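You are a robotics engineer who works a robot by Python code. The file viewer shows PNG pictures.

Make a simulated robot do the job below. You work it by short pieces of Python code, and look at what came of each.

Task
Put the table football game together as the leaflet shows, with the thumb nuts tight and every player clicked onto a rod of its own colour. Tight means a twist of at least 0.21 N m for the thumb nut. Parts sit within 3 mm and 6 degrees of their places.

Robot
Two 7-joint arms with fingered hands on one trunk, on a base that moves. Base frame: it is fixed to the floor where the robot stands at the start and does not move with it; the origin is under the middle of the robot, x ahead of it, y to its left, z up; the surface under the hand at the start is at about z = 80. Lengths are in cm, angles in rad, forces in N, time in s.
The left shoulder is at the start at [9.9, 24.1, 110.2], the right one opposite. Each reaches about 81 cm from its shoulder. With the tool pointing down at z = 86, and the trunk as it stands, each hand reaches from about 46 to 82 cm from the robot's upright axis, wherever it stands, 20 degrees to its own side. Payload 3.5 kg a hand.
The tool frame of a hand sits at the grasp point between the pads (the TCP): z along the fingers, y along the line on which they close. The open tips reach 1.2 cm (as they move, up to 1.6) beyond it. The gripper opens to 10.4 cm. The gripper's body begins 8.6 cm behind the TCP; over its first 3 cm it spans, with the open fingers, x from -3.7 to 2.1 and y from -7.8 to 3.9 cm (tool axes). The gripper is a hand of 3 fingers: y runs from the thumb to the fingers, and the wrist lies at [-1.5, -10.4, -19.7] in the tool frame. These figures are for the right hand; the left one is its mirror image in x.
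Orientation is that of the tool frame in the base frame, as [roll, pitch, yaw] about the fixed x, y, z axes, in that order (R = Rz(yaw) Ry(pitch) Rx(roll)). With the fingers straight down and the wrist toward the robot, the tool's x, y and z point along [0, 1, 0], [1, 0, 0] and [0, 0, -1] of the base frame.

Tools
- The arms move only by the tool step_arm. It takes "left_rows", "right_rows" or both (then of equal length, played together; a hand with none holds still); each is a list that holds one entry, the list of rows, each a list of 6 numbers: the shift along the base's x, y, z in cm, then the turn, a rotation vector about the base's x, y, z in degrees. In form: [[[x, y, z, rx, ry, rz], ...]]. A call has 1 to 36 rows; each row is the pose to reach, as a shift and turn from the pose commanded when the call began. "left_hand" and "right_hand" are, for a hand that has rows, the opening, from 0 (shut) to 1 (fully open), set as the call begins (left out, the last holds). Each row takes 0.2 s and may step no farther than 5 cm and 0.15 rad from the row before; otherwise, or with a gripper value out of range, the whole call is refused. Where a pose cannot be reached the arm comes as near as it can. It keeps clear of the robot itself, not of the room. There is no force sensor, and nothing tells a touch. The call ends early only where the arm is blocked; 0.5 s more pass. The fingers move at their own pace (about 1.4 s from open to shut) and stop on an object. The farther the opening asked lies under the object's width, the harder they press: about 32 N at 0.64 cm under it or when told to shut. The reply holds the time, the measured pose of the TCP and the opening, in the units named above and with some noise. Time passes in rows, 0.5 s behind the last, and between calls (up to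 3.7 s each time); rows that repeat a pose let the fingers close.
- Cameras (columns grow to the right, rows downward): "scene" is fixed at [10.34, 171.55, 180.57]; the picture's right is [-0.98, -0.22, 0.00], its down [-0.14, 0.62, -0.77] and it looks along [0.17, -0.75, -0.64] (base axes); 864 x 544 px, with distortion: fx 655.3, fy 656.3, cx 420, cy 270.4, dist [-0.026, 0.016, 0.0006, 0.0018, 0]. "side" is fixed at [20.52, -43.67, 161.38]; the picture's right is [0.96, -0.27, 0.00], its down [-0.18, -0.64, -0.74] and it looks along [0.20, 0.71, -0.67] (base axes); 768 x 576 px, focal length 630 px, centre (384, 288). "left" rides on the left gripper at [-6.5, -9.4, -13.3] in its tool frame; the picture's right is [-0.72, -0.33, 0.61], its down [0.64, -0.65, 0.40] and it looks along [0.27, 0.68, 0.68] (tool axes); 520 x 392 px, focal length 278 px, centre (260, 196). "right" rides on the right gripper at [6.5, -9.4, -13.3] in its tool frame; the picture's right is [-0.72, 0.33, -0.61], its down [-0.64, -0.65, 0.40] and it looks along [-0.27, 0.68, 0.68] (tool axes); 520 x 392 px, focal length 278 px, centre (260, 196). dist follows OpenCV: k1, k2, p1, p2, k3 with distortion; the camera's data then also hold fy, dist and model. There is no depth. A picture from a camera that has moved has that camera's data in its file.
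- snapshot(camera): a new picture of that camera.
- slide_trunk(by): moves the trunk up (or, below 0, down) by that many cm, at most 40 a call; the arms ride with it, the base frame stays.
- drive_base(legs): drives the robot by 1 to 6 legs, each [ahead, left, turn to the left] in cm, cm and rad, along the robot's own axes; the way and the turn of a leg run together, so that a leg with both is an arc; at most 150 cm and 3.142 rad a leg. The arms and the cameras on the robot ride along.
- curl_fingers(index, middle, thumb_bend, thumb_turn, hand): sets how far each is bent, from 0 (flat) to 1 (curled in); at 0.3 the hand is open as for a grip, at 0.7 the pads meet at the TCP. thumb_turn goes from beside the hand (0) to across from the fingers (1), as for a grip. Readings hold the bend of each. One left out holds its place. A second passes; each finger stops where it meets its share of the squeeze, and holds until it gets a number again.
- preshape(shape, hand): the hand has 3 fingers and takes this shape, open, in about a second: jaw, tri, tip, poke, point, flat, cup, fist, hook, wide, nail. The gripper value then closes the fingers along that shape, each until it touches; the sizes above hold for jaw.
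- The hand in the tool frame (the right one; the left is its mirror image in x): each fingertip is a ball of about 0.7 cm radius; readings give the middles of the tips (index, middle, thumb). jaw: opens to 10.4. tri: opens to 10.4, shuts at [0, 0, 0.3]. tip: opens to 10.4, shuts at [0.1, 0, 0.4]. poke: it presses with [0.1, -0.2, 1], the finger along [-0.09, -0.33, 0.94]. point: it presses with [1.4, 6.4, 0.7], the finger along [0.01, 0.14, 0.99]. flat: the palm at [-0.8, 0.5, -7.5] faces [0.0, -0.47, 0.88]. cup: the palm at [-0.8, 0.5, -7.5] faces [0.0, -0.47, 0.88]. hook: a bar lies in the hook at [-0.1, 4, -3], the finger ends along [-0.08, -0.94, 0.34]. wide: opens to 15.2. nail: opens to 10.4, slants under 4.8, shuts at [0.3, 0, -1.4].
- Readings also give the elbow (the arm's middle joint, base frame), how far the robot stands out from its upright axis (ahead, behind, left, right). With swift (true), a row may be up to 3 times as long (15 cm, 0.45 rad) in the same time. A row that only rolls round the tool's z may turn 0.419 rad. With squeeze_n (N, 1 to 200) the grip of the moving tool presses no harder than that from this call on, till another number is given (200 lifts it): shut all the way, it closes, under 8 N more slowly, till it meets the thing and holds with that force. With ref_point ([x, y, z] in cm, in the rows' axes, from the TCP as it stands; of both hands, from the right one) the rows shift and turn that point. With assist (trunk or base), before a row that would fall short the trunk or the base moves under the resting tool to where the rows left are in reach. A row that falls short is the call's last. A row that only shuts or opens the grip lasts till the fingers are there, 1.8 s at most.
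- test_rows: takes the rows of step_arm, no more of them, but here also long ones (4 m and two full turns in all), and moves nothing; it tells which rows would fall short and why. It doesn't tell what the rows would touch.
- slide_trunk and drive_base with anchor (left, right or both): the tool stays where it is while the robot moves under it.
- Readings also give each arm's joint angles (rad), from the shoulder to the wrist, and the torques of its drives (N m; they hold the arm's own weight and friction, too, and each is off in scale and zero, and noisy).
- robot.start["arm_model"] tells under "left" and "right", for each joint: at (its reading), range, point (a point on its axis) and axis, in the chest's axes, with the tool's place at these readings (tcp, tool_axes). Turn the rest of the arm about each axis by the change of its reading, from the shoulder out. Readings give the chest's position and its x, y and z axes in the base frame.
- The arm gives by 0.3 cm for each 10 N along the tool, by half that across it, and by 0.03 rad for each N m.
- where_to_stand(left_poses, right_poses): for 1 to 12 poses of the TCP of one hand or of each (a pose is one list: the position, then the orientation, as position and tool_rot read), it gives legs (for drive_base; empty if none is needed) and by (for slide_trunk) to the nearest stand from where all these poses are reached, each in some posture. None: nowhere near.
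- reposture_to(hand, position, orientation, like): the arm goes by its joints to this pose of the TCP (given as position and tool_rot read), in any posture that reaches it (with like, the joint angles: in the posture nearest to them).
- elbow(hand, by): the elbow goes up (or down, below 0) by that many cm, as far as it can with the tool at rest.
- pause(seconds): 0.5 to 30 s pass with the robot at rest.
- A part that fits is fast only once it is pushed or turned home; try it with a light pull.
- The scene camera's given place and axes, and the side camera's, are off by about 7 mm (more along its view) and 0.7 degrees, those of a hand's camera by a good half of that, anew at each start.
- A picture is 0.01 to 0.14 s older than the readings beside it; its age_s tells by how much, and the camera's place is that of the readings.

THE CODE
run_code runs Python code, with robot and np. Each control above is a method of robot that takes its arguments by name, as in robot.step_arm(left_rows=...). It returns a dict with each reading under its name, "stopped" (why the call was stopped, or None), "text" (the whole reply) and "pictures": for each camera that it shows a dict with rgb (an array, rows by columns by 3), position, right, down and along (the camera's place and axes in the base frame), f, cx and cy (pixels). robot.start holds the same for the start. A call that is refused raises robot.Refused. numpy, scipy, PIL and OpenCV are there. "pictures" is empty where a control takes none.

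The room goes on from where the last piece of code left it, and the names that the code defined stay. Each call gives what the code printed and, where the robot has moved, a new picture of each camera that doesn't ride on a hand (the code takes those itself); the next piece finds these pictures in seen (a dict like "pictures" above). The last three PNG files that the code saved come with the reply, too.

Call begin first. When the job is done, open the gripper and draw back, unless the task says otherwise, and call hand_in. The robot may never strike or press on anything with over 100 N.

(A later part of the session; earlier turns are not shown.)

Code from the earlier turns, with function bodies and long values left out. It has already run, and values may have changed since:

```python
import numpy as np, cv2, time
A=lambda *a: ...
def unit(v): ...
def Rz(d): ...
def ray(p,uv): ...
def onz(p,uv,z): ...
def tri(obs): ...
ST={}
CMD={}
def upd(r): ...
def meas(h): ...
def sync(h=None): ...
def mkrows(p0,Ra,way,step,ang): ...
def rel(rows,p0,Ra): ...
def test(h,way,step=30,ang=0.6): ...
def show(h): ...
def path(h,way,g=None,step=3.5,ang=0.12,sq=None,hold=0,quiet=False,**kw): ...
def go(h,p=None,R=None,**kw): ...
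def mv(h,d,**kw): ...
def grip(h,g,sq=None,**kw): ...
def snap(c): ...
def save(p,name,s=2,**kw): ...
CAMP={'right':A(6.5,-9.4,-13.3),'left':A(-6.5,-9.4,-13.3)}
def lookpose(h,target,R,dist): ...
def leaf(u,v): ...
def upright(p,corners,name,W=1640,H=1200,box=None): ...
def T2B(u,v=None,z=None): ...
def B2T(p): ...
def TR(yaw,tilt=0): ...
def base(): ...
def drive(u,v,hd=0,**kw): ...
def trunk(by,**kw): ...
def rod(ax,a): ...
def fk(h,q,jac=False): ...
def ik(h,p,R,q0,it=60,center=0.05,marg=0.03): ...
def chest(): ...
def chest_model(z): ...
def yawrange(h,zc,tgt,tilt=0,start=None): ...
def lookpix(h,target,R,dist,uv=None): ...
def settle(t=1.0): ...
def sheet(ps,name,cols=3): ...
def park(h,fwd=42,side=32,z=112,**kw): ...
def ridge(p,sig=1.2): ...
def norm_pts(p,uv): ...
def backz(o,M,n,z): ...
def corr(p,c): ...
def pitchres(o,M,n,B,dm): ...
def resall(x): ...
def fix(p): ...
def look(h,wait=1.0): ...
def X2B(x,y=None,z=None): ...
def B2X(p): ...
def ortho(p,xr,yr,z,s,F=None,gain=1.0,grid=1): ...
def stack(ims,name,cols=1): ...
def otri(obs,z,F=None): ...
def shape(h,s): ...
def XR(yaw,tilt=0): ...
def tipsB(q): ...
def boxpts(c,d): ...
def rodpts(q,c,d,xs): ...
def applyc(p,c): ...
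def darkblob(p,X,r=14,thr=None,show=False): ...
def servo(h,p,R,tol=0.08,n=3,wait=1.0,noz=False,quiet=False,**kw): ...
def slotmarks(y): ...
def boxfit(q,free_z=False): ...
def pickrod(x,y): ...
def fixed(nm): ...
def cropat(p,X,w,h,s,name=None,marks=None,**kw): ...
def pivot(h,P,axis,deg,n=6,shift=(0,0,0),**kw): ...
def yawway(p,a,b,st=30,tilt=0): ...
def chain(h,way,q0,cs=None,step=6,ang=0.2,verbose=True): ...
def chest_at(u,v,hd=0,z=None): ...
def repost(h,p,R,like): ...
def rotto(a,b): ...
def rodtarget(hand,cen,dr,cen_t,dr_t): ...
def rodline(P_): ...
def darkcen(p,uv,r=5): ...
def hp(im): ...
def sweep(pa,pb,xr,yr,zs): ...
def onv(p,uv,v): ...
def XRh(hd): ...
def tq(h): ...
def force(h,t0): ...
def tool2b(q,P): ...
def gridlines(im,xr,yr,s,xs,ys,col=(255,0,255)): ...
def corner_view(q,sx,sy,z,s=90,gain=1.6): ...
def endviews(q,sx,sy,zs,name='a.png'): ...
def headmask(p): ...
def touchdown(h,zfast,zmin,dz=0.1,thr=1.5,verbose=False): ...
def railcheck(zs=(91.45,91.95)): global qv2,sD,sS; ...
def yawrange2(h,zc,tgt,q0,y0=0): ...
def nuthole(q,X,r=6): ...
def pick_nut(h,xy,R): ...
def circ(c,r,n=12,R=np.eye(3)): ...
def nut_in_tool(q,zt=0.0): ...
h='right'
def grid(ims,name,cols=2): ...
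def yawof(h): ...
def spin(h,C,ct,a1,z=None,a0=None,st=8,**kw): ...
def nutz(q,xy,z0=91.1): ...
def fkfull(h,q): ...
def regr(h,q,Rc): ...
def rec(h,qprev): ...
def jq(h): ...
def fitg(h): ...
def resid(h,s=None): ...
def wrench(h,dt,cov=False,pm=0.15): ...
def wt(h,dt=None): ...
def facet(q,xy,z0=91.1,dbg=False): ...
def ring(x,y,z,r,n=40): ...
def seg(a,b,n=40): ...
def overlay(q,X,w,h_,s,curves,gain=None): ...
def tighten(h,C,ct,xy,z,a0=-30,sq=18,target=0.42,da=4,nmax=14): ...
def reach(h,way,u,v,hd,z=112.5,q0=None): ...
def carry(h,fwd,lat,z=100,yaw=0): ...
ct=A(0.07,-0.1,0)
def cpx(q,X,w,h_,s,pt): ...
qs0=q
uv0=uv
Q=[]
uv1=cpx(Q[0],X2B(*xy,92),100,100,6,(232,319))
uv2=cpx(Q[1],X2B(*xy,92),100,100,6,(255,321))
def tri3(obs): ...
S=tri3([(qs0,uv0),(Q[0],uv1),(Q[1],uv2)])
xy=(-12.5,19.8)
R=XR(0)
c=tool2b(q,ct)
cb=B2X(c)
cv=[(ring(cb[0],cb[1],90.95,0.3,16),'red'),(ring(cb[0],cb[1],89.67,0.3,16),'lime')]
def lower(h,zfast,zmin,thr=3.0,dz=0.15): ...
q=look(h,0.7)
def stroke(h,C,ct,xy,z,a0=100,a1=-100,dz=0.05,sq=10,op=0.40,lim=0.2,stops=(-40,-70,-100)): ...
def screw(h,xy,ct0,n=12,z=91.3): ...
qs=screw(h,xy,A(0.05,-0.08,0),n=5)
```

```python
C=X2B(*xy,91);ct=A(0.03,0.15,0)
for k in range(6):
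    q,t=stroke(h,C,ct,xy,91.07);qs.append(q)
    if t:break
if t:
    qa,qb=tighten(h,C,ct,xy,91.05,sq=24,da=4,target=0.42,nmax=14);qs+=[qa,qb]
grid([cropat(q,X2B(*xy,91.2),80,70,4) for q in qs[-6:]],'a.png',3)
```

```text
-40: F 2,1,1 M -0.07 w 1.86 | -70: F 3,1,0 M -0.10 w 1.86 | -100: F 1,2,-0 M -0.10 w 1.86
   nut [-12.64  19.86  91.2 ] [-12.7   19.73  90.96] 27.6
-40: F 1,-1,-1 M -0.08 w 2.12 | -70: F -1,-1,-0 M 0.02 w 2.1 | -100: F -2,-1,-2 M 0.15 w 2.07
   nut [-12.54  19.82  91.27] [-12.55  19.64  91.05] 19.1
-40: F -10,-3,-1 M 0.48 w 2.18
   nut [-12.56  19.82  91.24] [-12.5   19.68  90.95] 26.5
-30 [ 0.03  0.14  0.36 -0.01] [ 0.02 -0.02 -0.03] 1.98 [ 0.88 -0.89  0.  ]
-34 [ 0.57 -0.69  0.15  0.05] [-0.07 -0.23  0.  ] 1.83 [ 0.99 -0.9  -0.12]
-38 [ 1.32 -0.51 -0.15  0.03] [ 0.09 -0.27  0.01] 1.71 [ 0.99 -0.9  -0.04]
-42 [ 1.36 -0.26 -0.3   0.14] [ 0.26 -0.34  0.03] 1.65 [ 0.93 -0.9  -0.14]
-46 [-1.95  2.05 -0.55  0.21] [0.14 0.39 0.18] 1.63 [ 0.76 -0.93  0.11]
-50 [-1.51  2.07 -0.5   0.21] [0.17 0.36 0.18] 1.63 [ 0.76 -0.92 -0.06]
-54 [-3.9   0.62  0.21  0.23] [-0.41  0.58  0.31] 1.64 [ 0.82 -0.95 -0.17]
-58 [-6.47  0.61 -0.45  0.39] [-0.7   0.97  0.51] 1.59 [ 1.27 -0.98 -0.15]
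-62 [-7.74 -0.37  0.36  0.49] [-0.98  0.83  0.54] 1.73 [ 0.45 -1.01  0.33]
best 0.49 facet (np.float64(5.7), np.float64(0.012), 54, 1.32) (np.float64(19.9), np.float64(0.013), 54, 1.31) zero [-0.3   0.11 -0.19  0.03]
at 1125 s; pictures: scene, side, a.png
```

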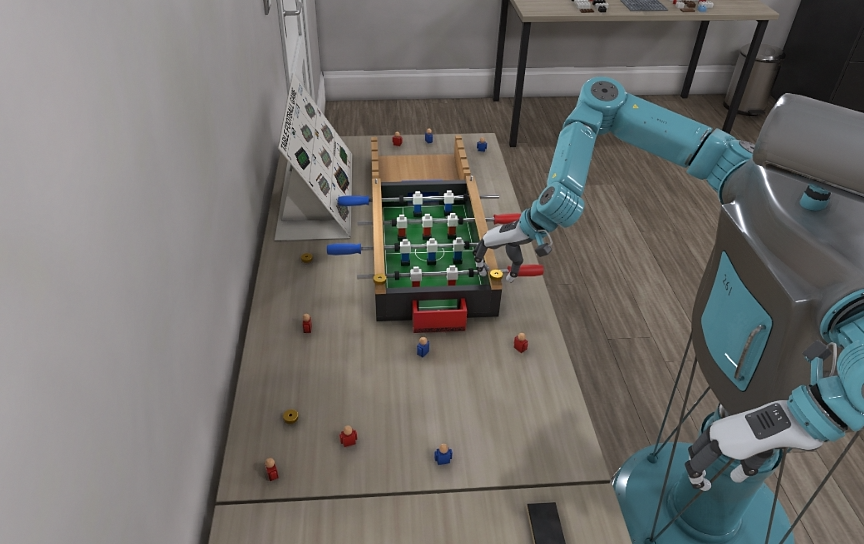

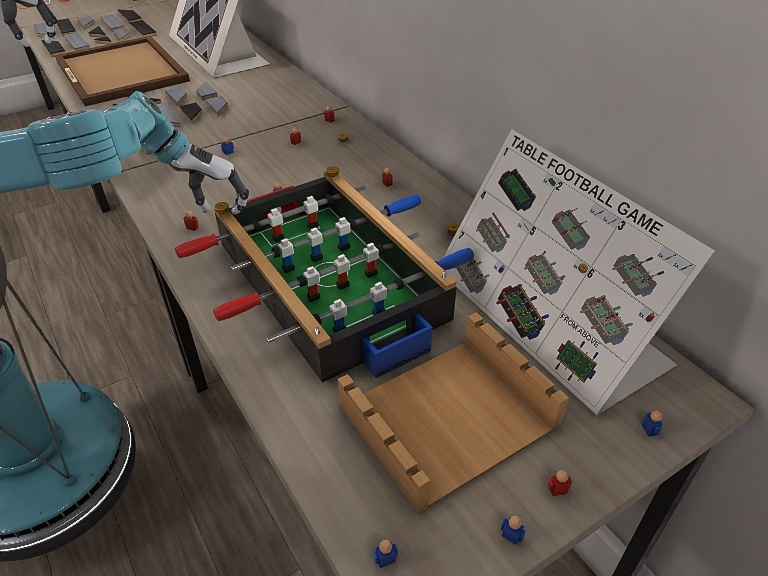

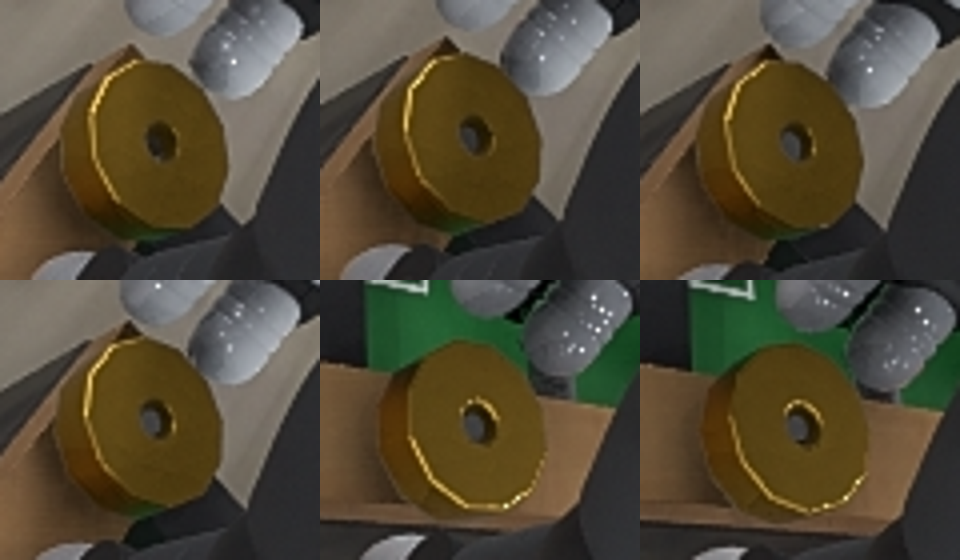

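```python
TD=[]
def rest_resid(h,t=1.0):
    settle(t);a=resid(h);settle(0.5);return (a+resid(h))/2
def tighten(h,C,ct,xy,z,a0=-30,sq=22,target=0.40,da=4,nmax=14,k=1/60):
    spin(h,C,ct,a0,z=z);ct=ct.copy()
    r0=rest_resid(h,1.5);qa=look(h,0);fa=facet(qa,xy)
    grip(h,0,sq=sq,hold=2,quiet=True);best=0;a=a0
    for i in range(nmax):
        if i: a-=da;spin(h,C,ct,a)
        for j in range(4):
            rs=rest_resid(h)-r0;w=wt(h,rs);TD.append((jq(h),chest()[1],rs))
            m7=(rs[6]+0.039*w[0])/0.8
            print(a,w.round(2),rs[4:],'m7 %.2f'%m7,ST[h+'_gripper_width'],np.array(ST[h+'_fingertips'])[:,0],ct[:2])
            if abs(w[0])<2.0: break
            ct[:2]-=np.clip(k*w[:2],-0.1,0.1);spin(h,C,ct,a)
        m=min(m7,w[3]);best=max(best,m)
        if m>target: break
    grip(h,0.4,quiet=True);spin(h,C,ct,a0);qb=look(h,1.5)
    print('best',round(best,2),'facet',fa[0],facet(qb,xy)[0],'zero',wt(h,resid(h)-r0))
    return qa,qb
qa,qb=tighten(h,C,ct,xy,91.2)
grid([cropat(q,X2B(*xy,91.1),80,70,6) for q in (qa,qb)],'a.png',2)
```

```text
-30 [-0.75  1.53  0.83  0.03] [0.09 0.25 0.08] m7 0.06 1.92 [ 1.05 -0.88  0.05] [0.03 0.15]
-34 [-0.9   0.31  0.46  0.17] [0.01 0.14 0.19] m7 0.19 1.71 [ 0.99 -0.86 -0.07] [0.03 0.15]
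-38 [-4.58 -0.02 -0.64  0.35] [-0.28  0.7   0.42] m7 0.30 1.64 [ 0.99 -1.   -0.12] [0.03 0.15]
-38 [-4.01 -1.07 -0.67  0.38] [-0.31  0.47  0.4 ] m7 0.30 1.67 [ 0.92 -1.    0.03] [0.11 0.15]
-38 [-2.26 -1.89 -0.52  0.32] [-0.29  0.14  0.34] m7 0.31 1.67 [ 0.92 -1.    0.03] [0.17 0.17]
-38 [-1.59 -0.55  0.04  0.28] [-0.13  0.16  0.31] m7 0.31 1.7 [ 0.88 -0.83  0.05] [0.21 0.2 ]
-42 [-2.56  1.67 -0.14  0.29] [0.08 0.46 0.29] m7 0.23 1.69 [ 0.89 -0.93  0.02] [0.21 0.2 ]
-42 [1.4  2.58 0.19 0.07] [ 0.54 -0.15 -0.06] m7 -0.01 1.84 [ 0.76 -0.93  0.46] [0.25 0.17]
-46 [ 2.97  2.01  0.15 -0.22] [ 0.54 -0.27 -0.32] m7 -0.25 1.73 [ 0.96 -0.97  0.05] [0.25 0.17]
-46 [ 3.61  0.97  0.32 -0.3 ] [ 0.42 -0.39 -0.34] m7 -0.24 1.73 [ 0.96 -0.97  0.05] [0.2  0.14]
-46 [ 0.1   1.14  0.53 -0.3 ] [ 0.01  0.23 -0.24] m7 -0.29 1.77 [ 0.96 -0.79  0.04] [0.14 0.12]
-50 [ 2.29  1.64  2.07 -0.23] [ 0.27 -0.17 -0.23] m7 -0.18 1.79 [ 1.11 -0.79 -0.04] [0.14 0.12]
-50 [ 2.05  1.42  3.8  -0.07] [ 0.12 -0.3  -0.09] m7 -0.01 1.82 [ 0.96 -0.79  0.  ] [0.11 0.09]
-50 [-0.51 -1.18  3.94  0.06] [-0.5  -0.18  0.12] m7 0.13 1.8 [ 1.01 -0.86 -0.05] [0.07 0.07]
-54 [ 0.67 -1.41  5.1   0.11] [-0.42 -0.48  0.13] m7 0.20 1.79 [ 1.01 -0.86  0.07] [0.07 0.07]
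-58 [0.42 0.4  3.4  0.21] [-0.1  -0.2   0.23] m7 0.31 1.81 [ 0.7  -0.9   0.09] [0.07 0.07]
-62 [-3.01  0.65  2.1   0.2 ] [-0.45  0.37  0.26] m7 0.18 1.68 [ 0.88 -0.9   0.04] [0.07 0.07]
-62 [-2.66  0.61  1.78  0.21] [-0.36  0.32  0.25] m7 0.18 1.74 [ 0.83 -0.92  0.04] [0.12 0.06]
-62 [-2.18  1.09  2.45  0.14] [-0.32  0.3   0.18] m7 0.12 1.67 [ 0.9  -0.92  0.04] [0.17 0.05]
-62 [-0.98  0.23  0.36  0.08] [-0.11  0.14  0.1 ] m7 0.08 1.67 [ 0.9  -0.95  0.04] [0.2  0.03]
-66 [-2.49 -1.63 -0.28  0.22] [-0.43  0.16  0.27] m7 0.21 1.67 [ 0.88 -0.88 -0.05] [0.2  0.03]
-66 [-1.17 -0.32 -0.26  0.2 ] [-0.14  0.08  0.21] m7 0.21 1.67 [ 0.88 -0.88 -0.05] [0.24 0.06]
-70 [-1.72 -0.58 -0.14  0.32] [-0.2   0.08  0.31] m7 0.30 1.67 [ 0.88 -0.87 -0.01] [0.24 0.06]
-74 [-3.11  0.01 -0.43  0.39] [-0.35  0.35  0.41] m7 0.36 1.66 [ 0.93 -1.02 -0.07] [0.24 0.06]
-74 [-3.2  -0.07 -0.49  0.38] [-0.36  0.34  0.4 ] m7 0.34 1.67 [ 0.93 -0.97 -0.07] [0.3  0.06]
-74 [-3.88  0.26 -0.62  0.43] [-0.43  0.47  0.46] m7 0.39 1.68 [ 0.78 -0.94  0.09] [0.35 0.06]
-74 [-3.73  0.31 -0.45  0.42] [-0.41  0.42  0.42] m7 0.35 1.68 [ 0.78 -0.94  0.09] [0.41 0.06]
-78 [-1.2  -0.82 -0.21  0.34] [-0.16 -0.04  0.32] m7 0.34 1.69 [ 0.78 -0.85  0.03] [0.48 0.05]
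-82 [-2.15 -2.08 -0.15  0.33] [-0.45 -0.07  0.37] m7 0.35 1.61 [ 0.94 -1.04 -0.13] [0.48 0.05]
-82 [-1.87 -1.93 -0.17  0.39] [-0.34 -0.12  0.38] m7 0.39 1.49 [ 1.1  -1.04  0.04] [0.51 0.09]
best 0.39 facet 19.7 17.8 zero [-0.18 -0.09  0.15  0.01]
at 1194 s; pictures: scene, side, a.png
```

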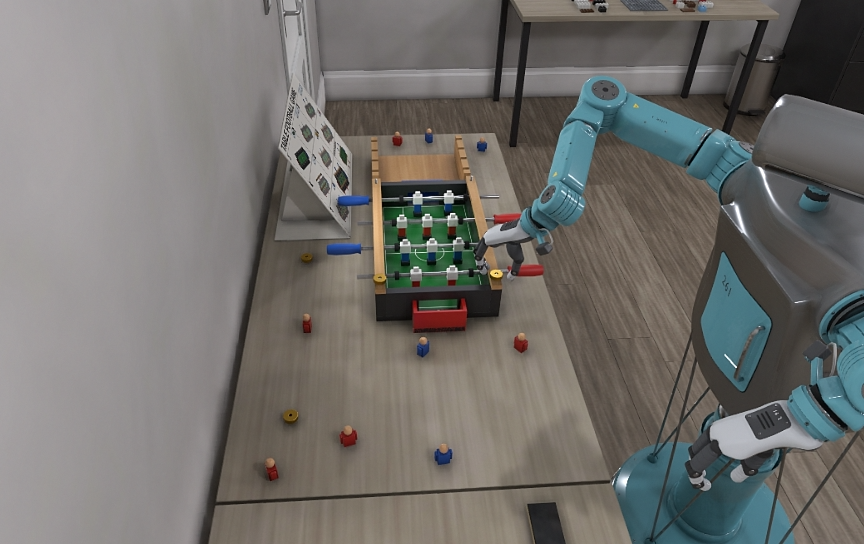

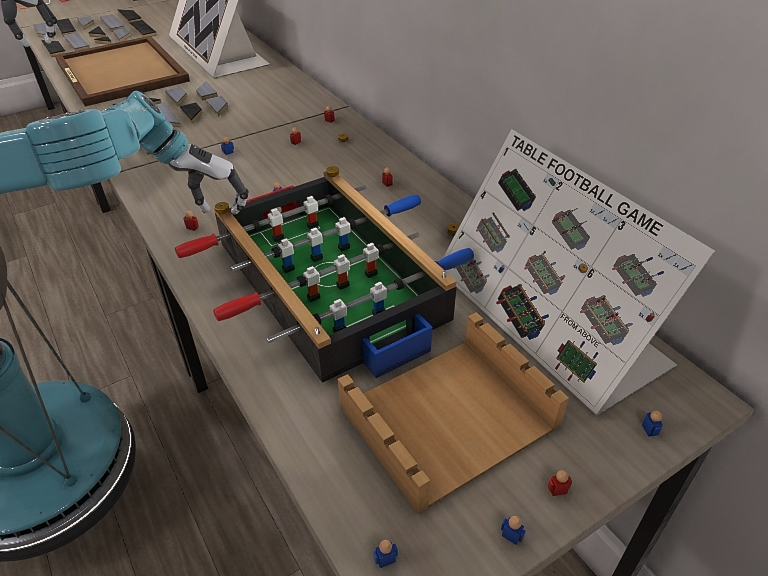

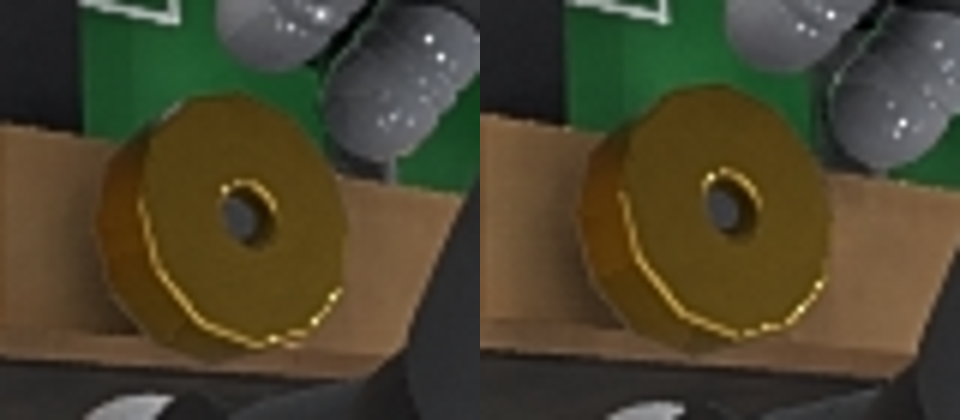

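```python
def snug(h,C,ct,xy,z,a0=-30,sq=27,target=0.45,da=4,nmax=10):
    spin(h,C,ct,a0,z=z)
    r0=rest_resid(h,1.5);qa=look(h,0);fa=facet(qa,xy)
    grip(h,0,sq=sq,hold=2,quiet=True);best=0;a=a0
    for i in range(nmax):
        a-=da;spin(h,C,ct,a);settle(0.6)
        rs=resid(h)-r0;w=wt(h,rs);m7=(rs[6]+0.039*w[0])/0.8;m=min(m7,w[3]);best=max(best,m)
        print(a,w.round(2),rs[4:],'m7 %.2f'%m7,ST[h+'_gripper_width'],np.array(ST[h+'_fingertips'])[:,0])
        if m>target or (best>0.3 and m<best-0.03): break
    grip(h,0.4,quiet=True);spin(h,C,ct,a0);qb=look(h,1.5)
    print('best',round(best,2),'last',round(m,2),'facet',fa[0],facet(qb,xy)[0],'zero',wt(h,resid(h)-r0))
    return qa,qb
qa,qb=snug(h,C,A(0.08,0.12,0),xy,91.05,a0=-40)
grid([cropat(q,X2B(*xy,91.1),80,70,6) for q in (qa,qb)],'a.png',2)
```

```text
-44 [ 0.36 -0.9   0.49 -0.04] [-0.14 -0.11 -0.01] m7 0.00 1.89 [ 1.02 -0.9  -0.02]
-48 [ 0.3  -0.83  0.3   0.  ] [-0.09 -0.11  0.02] m7 0.04 1.85 [ 1.02 -0.9  -0.08]
-52 [ 1.89 -0.58 -0.23  0.04] [ 0.23 -0.31  0.01] m7 0.10 1.86 [ 0.89 -0.9  -0.15]
-56 [ 2.45 -0.14 -0.2   0.12] [ 0.4  -0.43  0.03] m7 0.16 1.84 [ 0.92 -0.9  -0.15]
-60 [ 2.73  1.75 -0.62  0.23] [ 0.66 -0.29  0.12] m7 0.28 1.84 [ 0.92 -0.82 -0.12]
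-64 [-2.42  1.92 -0.9   0.26] [-0.02  0.59  0.29] m7 0.25 1.85 [ 0.75 -0.8  -0.09]
-68 [-3.21  2.77 -1.34  0.34] [-0.06  0.75  0.36] m7 0.29 1.84 [ 0.75 -0.8  -0.09]
-72 [-2.93  1.95 -0.91  0.39] [-0.13  0.55  0.39] m7 0.34 1.83 [ 0.79 -0.8  -0.09]
-76 [-3.12  0.8  -0.12  0.49] [-0.44  0.29  0.53] m7 0.51 1.89 [ 0.82 -1.03 -0.07]
best 0.49 last 0.49 facet 17.8 13.8 zero [-0.01  0.1  -0.29 -0.  ]
at 1214 s; pictures: scene, side, a.png
```

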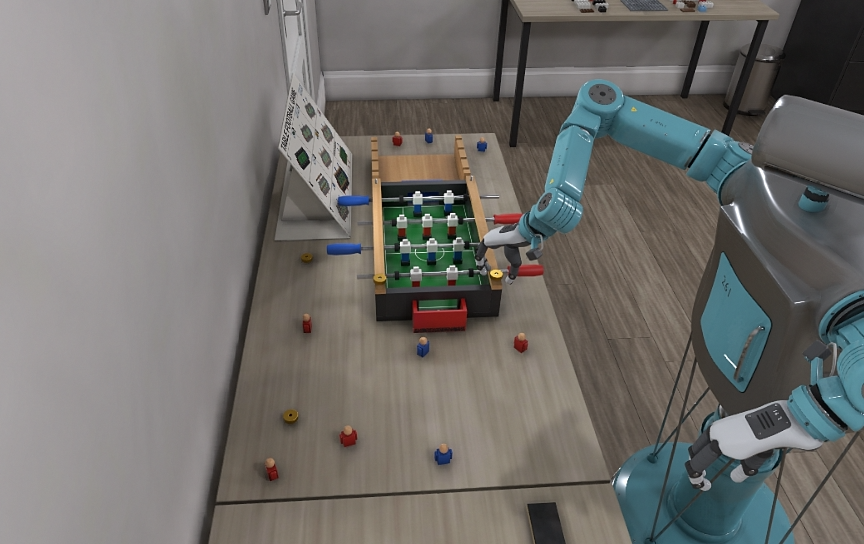

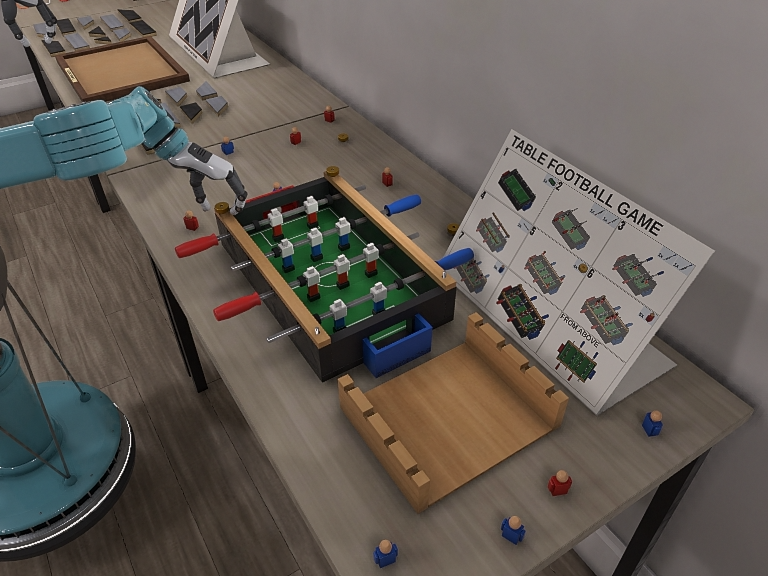

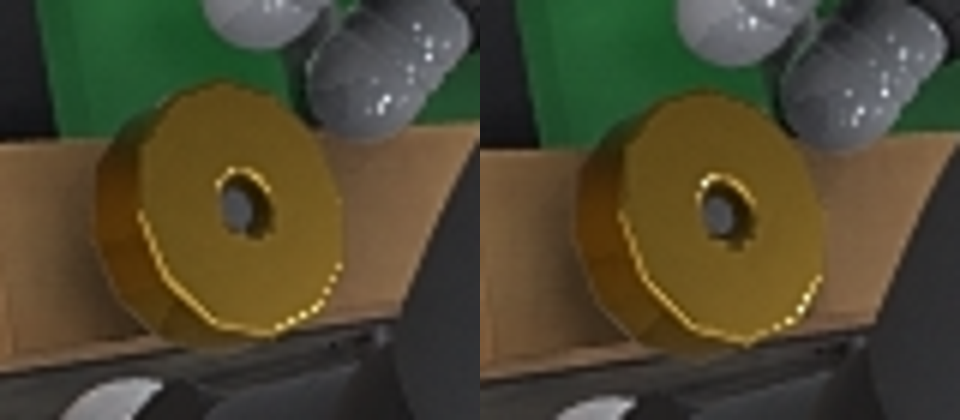

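```python
mv(h,(0,0,4),quiet=True,sq=10)
carry(h,55,-21,z=102)
drive(-2.5,90,30)
way=[(X2B(30.6,47,100),XR(0)),(X2B(30.6,47,92),XR(0))]
print(test(h,way+[(X2B(30.6,47,81.4),XR(0))]))
path(h,way,g=0.42)
q,q1,q2=pick_nut(h,(30.6,47),XR(0))
print(nut_in_tool(q2))
grid([cropat(a,tool2b(a,(0,0.2,0)),150,120,3) for a in (q,q1,q2)],'a.png',3)
```

```text
base (array([-2.45, 90.31]), np.float64(29.781468744135925)) None
every row is in reach
right fingertips at the last pose, as now bent (base frame): [[53.0, 104.4, 81.0], [53.5, 102.8, 81.1], [47.8, 101.9, 81.1]]
right p [ 50.47 102.66  91.95] err [ 0.03 -0.22 -0.05] rerr [ 0.06 -0.2   0.11] w 4.31 q [1.934, 0.902, -1.936, 1.21, 1.21, -0.983, 1.005]
right servo at [30.58 46.91 85.45] err [ 0.01 -0.09 -0.05] [-0.04  0.33  0.23] w 4.31 q [1.815, 0.867, -1.977, 1.159, 1.169, -0.855, 1.079]
nut [29.93 47.19 81.48]
[ 0.94  1.66  0.41 -0.88  1.6   0.42 -0.01 -1.92  0.27] 1.94 [29.86 47.16 81.41]
[ 0.94  1.66  0.41 -0.88  1.6   0.42 -0.01 -1.92  0.27] 1.94
[0.01 0.08 0.  ]
at 1232 s; pictures: scene, side, a.png
```

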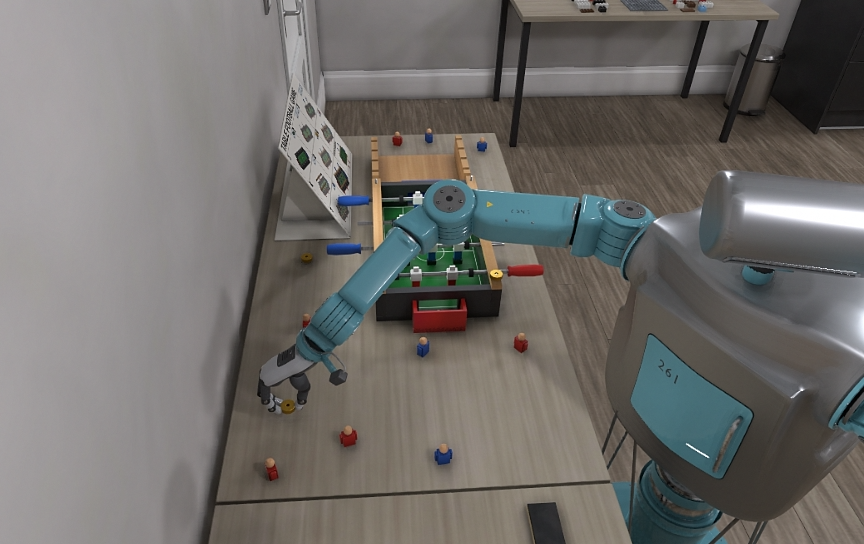

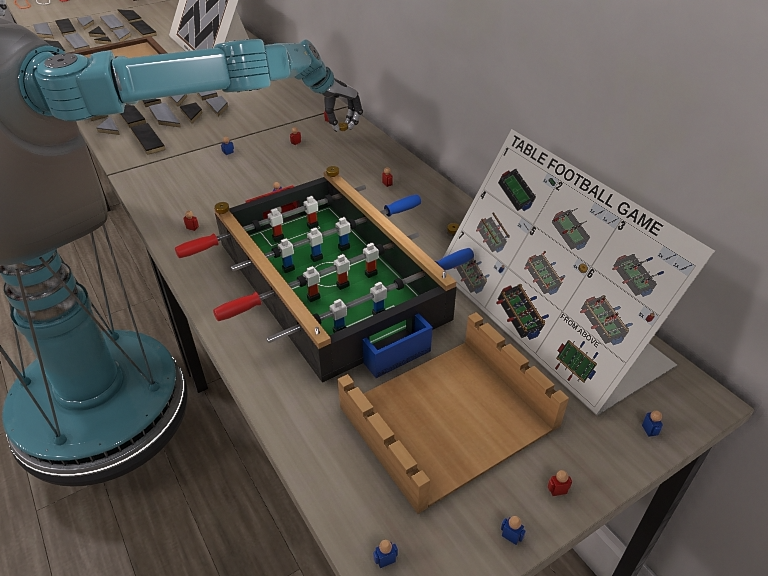

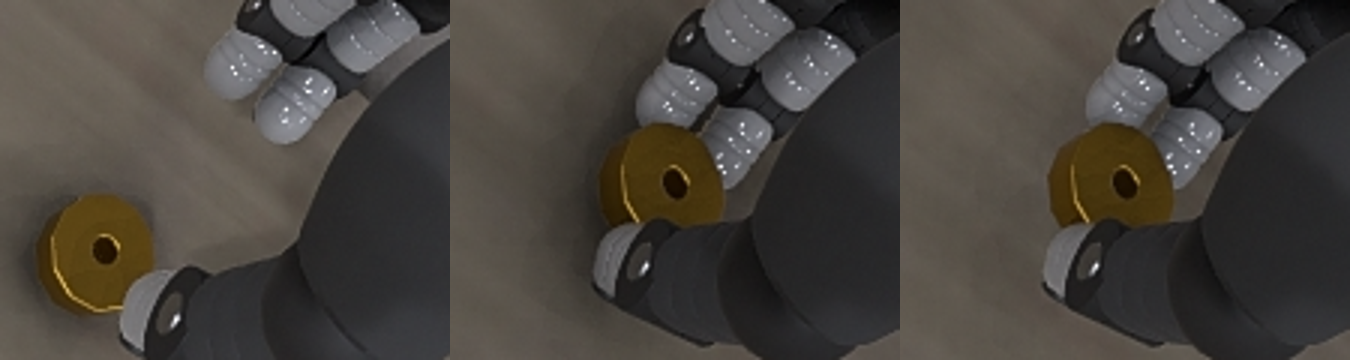

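```python
carry(h,55,-21,z=102)
drive(-21,70,0);drive(-21,38.5,0)
xy=(-12.42,-19.85)
p=X2B(*xy,91.5)
print(test(h,[(p,XR(0))]+yawway(p,0,100,20)+yawway(p,100,-100,20)))
def hover(h,xy,z=94.3):
    q=look(h,0.5);ct=nut_in_tool(q);R=XR(0)
    q=servo(h,X2B(*xy,z)-R@ct,R,step=2)
    ct=nut_in_tool(q);cb=B2X(tool2b(q,ct));print(ct,cb)
    cv=[(ring(cb[0],cb[1],90.9,0.3,16),'red'),(ring(cb[0],cb[1],89.67,0.3,16),'lime'),(ring(cb[0],cb[1],cb[2],1.35,36),'cyan'),(ring(cb[0],cb[1],cb[2]-0.9,1.35,36),'cyan')]
    grid([overlay(q,X2B(*xy,92),100,100,6,cv),overlay(q,X2B(*xy,92),100,100,6,[])],'a.png',2)
    return q,ct,cb
q,ct,cb=hover(h,xy)
```

```text
base (array([-20.25,  69.69]), np.float64(-0.2988155002322941)) None
base (array([-21.15,  39.13]), np.float64(-0.2988155002322941)) None
every row is in reach
right fingertips at the last pose, as now bent (base frame): [[29.3, 24.9, 91.0], [27.5, 24.9, 90.9], [28.1, 28.4, 91.1]]
right servo at [-12.51 -19.82  94.25] err [-0.02  0.06 -0.05] [-0.01  0.41  0.49] w 1.85 q [2.093, 0.86, -1.958, 1.969, 1.103, -1.096, 1.257]
[0.   0.11 0.  ] [-12.4  -19.81  94.25]
at 1247 s; pictures: scene, side, a.png
```

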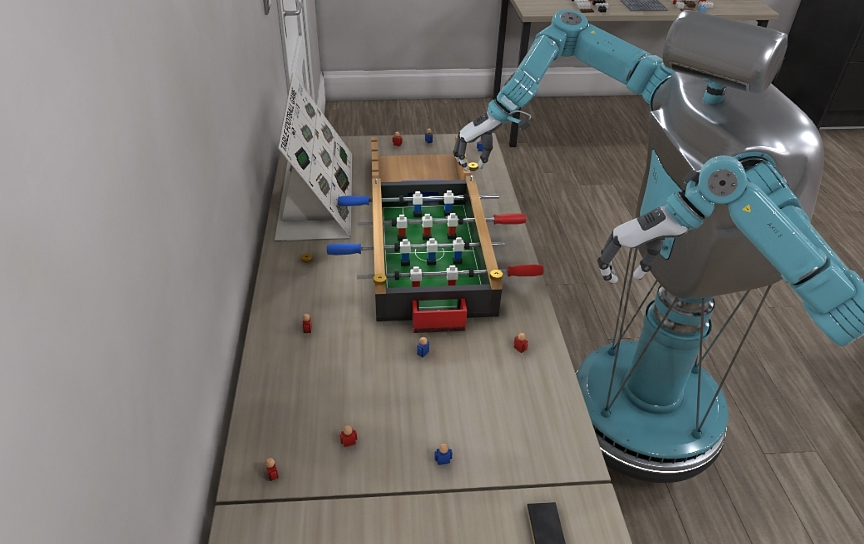

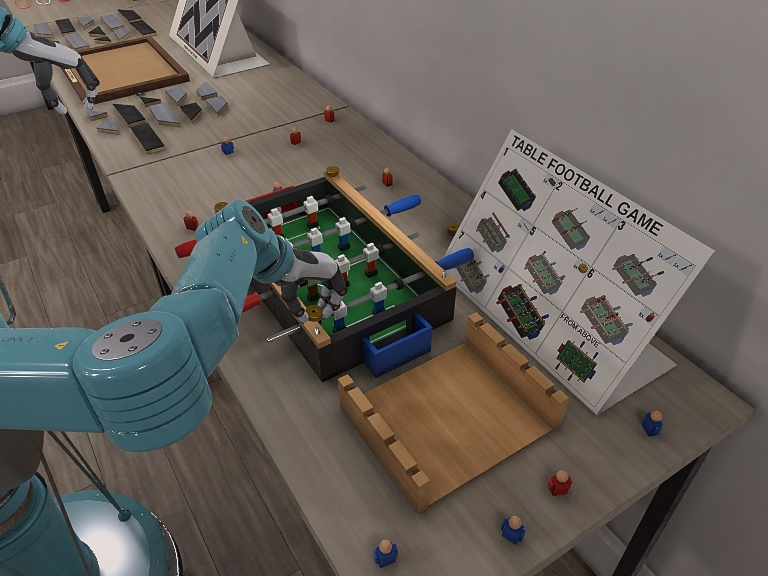

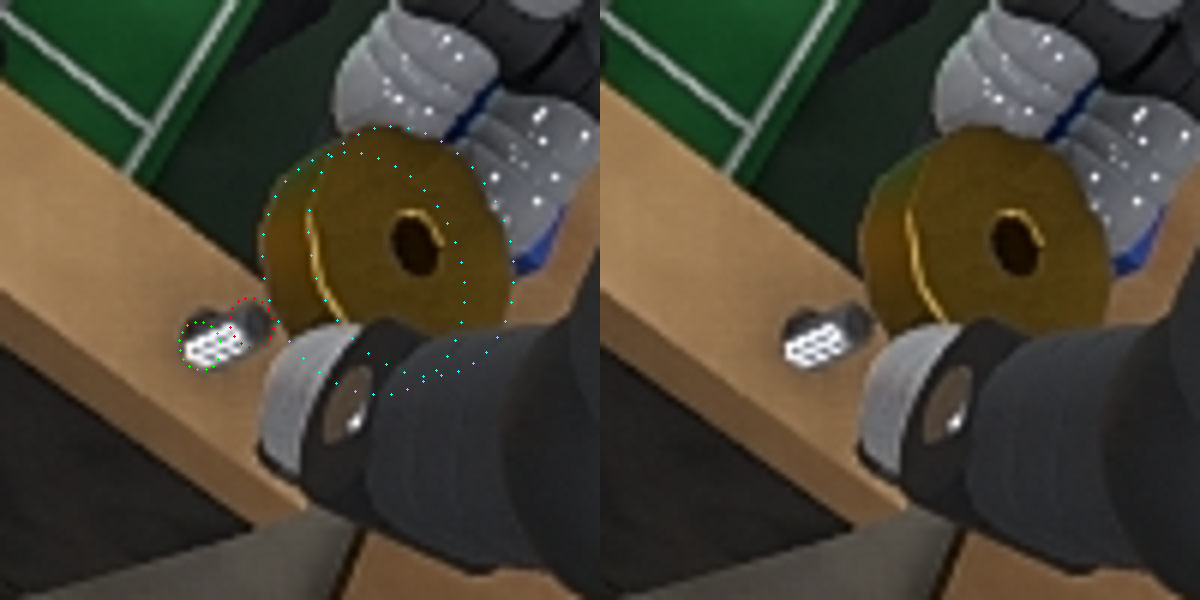

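```python
lower(h,92.8,91.1)
q=look(h,0.7);print(nut_in_tool(q),B2X(q['hand'][0]),q['tips'].ravel())
cropat(q,X2B(*xy,91.3),100,100,6,'a.png')
if q['hand'][0][2]<91.65:
    qs=screw(h,xy,nut_in_tool(q)*A(1,1,0),n=5)
    grid([cropat(q,X2B(*xy,91.2),80,70,4) for q in qs[-6:]],'b.png',3)
```

```text
92.65/92.67: -0.7,-0.9,0.8 | 92.50/92.44: -0.9,-0.9,0.9 | 92.35/92.16: -0.7,-0.9,0.9 | 92.20/92.11: -0.9,-0.8,1.7 | 92.05/92.09: -1.1,-1.2,3.9
[0.02 0.14 0.  ] [-12.55 -19.76  92.13] [ 0.88  1.57  0.42 -0.78  1.52  0.39  0.03 -1.8   0.27]
at 1252 s; pictures: scene, side, a.png
```

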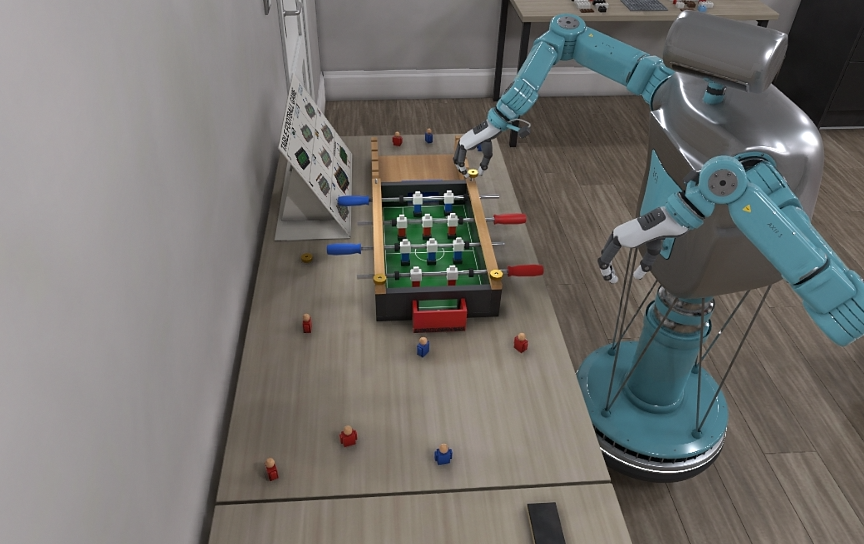

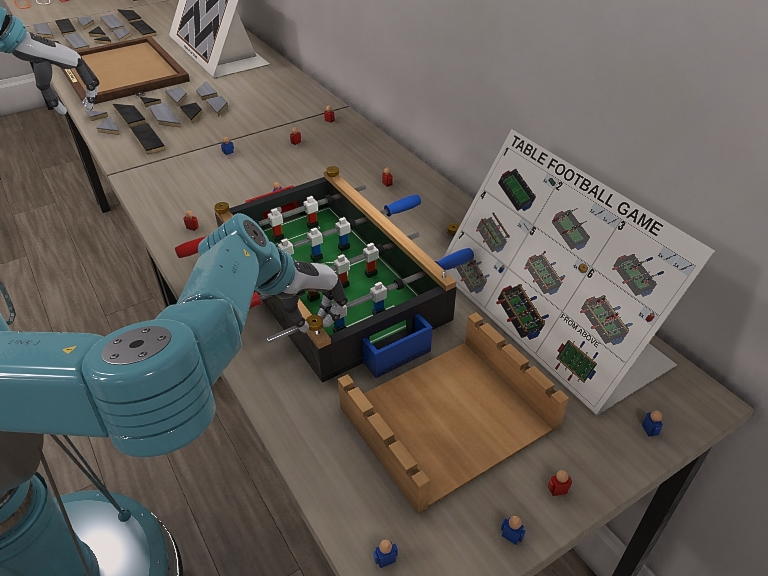

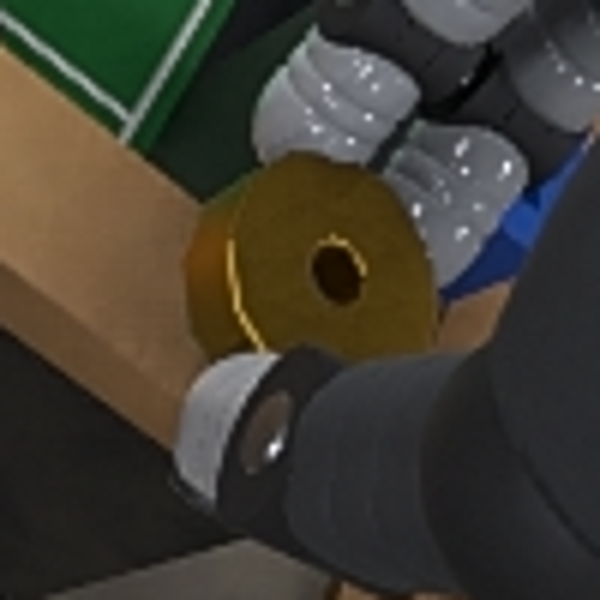

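```python
def search(h,offs,ztop=92.45,zgoal=91.75):
    p0=CMD[h][0].copy()
    for o in offs:
        p=CMD[h][0].copy();p[2]=ztop;go(h,p,None,quiet=True)
        p=p0+Rz(16.58)@A(o[0],o[1],0);p[2]=ztop;go(h,p,None,quiet=True)
        print(o,B2X(meas(h)[0]));lower(h,ztop-0.1,91.1,thr=2.5)
        if CMD[h][0][2]<zgoal: return True
    return False
ok=search(h,[(0.09,-0.07),(0.0,-0.12),(0.13,0.03),(-0.1,-0.06),(0.02,0.12),(-0.1,0.07)])
q=look(h,0.7);print(ok,nut_in_tool(q),B2X(q['hand'][0]),q['tips'].ravel())
cropat(q,X2B(*xy,91.3),100,100,6,'a.png')
```

```text
(0.09, -0.07) [-12.39 -19.86  92.35]
92.20/92.20: -1.1,-0.7,2.6
(0.0, -0.12) [-12.39 -19.95  92.29]
92.20/92.24: -0.1,-0.5,0.8 | 92.05/92.19: -1.2,-1.6,4.0
(0.13, 0.03) [-12.55 -19.7   92.23]
92.20/92.23: -0.2,-0.9,1.3 | 92.05/91.99: 0.0,-2.4,3.8
(-0.1, -0.06) [-12.62 -19.78  92.22]
92.20/92.08: -0.4,-0.8,1.7 | 92.05/92.14: -0.6,-1.3,3.7
(0.02, 0.12) [-12.52 -19.7   92.45]
92.20/92.13: 0.8,0.0,1.1 | 92.05/92.02: 0.5,-1.2,3.5
(-0.1, 0.07) [-12.63 -19.69  92.3 ]
92.20/92.15: 0.0,-0.2,0.5 | 92.05/92.13: -0.7,-0.8,2.4 | 91.90/92.17: -0.3,-0.8,4.9
False [-0.03  0.12  0.  ] [-12.59 -19.65  92.17] [ 0.79  1.64  0.4  -0.95  1.48  0.4  -0.04 -1.89  0.23]
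at 1275 s; pictures: scene, side, a.png
```

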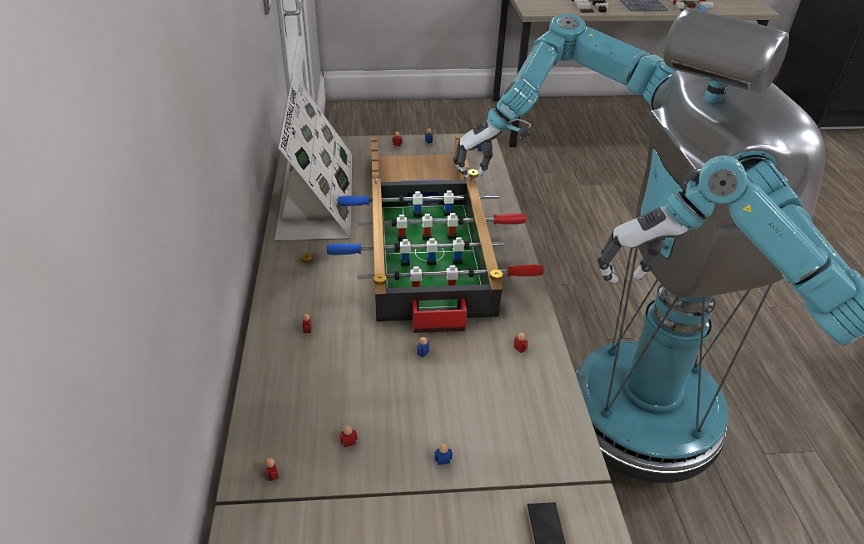

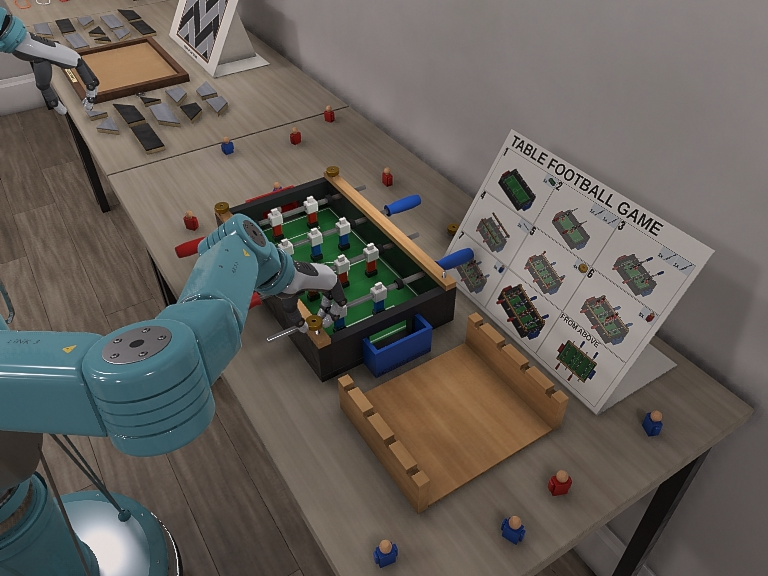

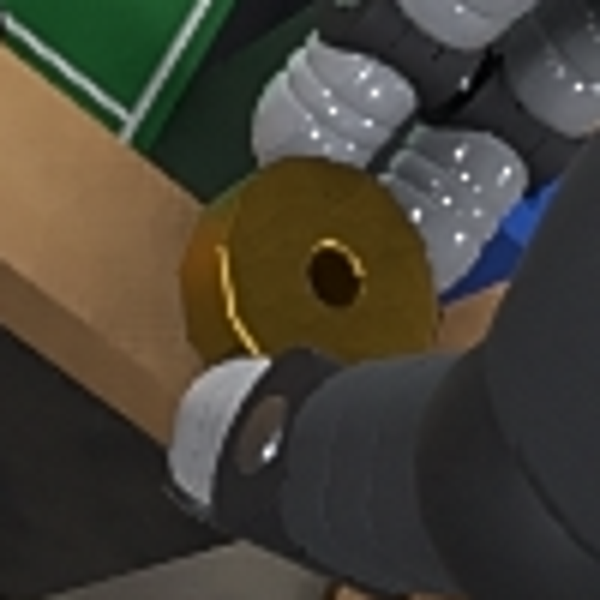

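```python
p=X2B(*xy,93.2)-XR(0)@A(0.0,0.11,0);go(h,p,XR(0),step=0.8)
tg=X2B(*xy,91.3)
for yw,tl,ds in ((-70,35,19),(-60,35,19),(-70,25,19)):
    R=XR(yw,tl);p=lookpix('left',tg,R,ds,uv=(400,280));print(yw,tl,B2X(p),'cam',B2X(p+R@CAMP['left']),'wrist',B2X(p+R@A(1.5,-10.4,-19.7)))
    print(test('left',[(X2B(-15,15,106),XR(-30,10)),(p+A(0,0,6),R),(p,R)]))
```

```text
right p [28.12 26.63 93.12] err [-0.06  0.13 -0.08] rerr [0.02 0.52 0.39] w 1.99 q [2.047, 0.86, -1.948, 1.967, 1.061, -1.089, 1.271]
-70 35 [ -7.65 -18.75  97.69] cam [-19.    -6.57 103.19] wrist [-13.01   0.38 107.86]
every row is in reach
left fingertips at the last pose, as now bent (base frame): [[33.0, 26.7, 98.6], [34.5, 27.7, 98.7], [31.5, 30.3, 96.1]]
-60 35 [ -7.91 -17.94  97.69] cam [-21.2   -7.92 103.19] wrist [-16.52  -0.03 107.86]
every row is in reach
left fingertips at the last pose, as now bent (base frame): [[32.9, 27.6, 98.6], [34.2, 28.8, 98.7], [30.8, 30.8, 96.1]]
-70 25 [ -7.27 -19.79  97.49] cam [-18.21  -8.72 105.57] wrist [-11.93  -2.59 110.95]
every row is in reach
left fingertips at the last pose, as now bent (base frame): [[33.8, 25.7, 98.0], [35.3, 26.7, 98.1], [32.0, 29.6, 96.2]]
at 1276 s; pictures: scene, side
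```

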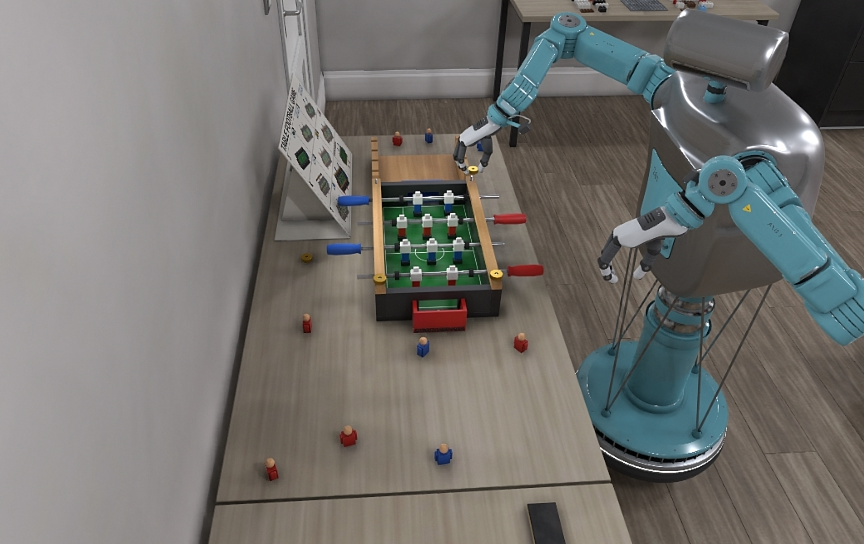

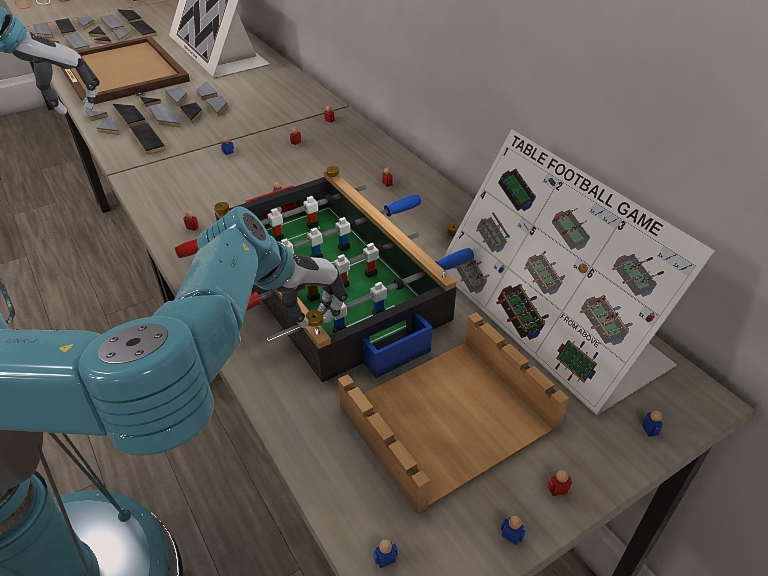

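```python
R=XR(-70,35);p=X2B(-6.5,-10.8,95)
way=[(X2B(-15,15,106),XR(-30,10)),(X2B(-8,-4,102),R),(p,R,2)]
print(test('left',way))
path('left',way)
ql=look('left',1.2);qr=look('right',0)
ct=nut_in_tool(qr);cb=B2X(tool2b(qr,ct));print(ct,cb)
cv=[(ring(cb[0],cb[1],90.9,0.3,16),'red'),(ring(cb[0],cb[1],89.67,0.3,16),'lime'),(ring(cb[0],cb[1],cb[2],1.35,36),'cyan'),(ring(cb[0],cb[1],cb[2]-0.9,1.35,36),'cyan'),(ring(cb[0],cb[1],cb[2]-1.4,0.8,24),'yellow')]
grid([overlay(a,X2B(*xy,91.7),80,80,7,c) for a in (ql,qr) for c in (cv,[])],'a.png',2)
```

```text
every row is in reach
left fingertips at the last pose, as now bent (base frame): [[31.9, 34.7, 95.9], [33.3, 35.7, 96.0], [30.3, 38.2, 93.4]]
left p [31.25 36.63 94.98] err [-0.12 -0.26 -0.02] rerr [-0.39  0.07 -0.08] w 3.1 q [1.496, 0.216, -1.408, 1.187, 1.993, -0.408, -0.74]
[-0.03  0.16 -0.  ] [-12.31 -19.84  93.14]
at 1282 s; pictures: scene, side, a.png
```

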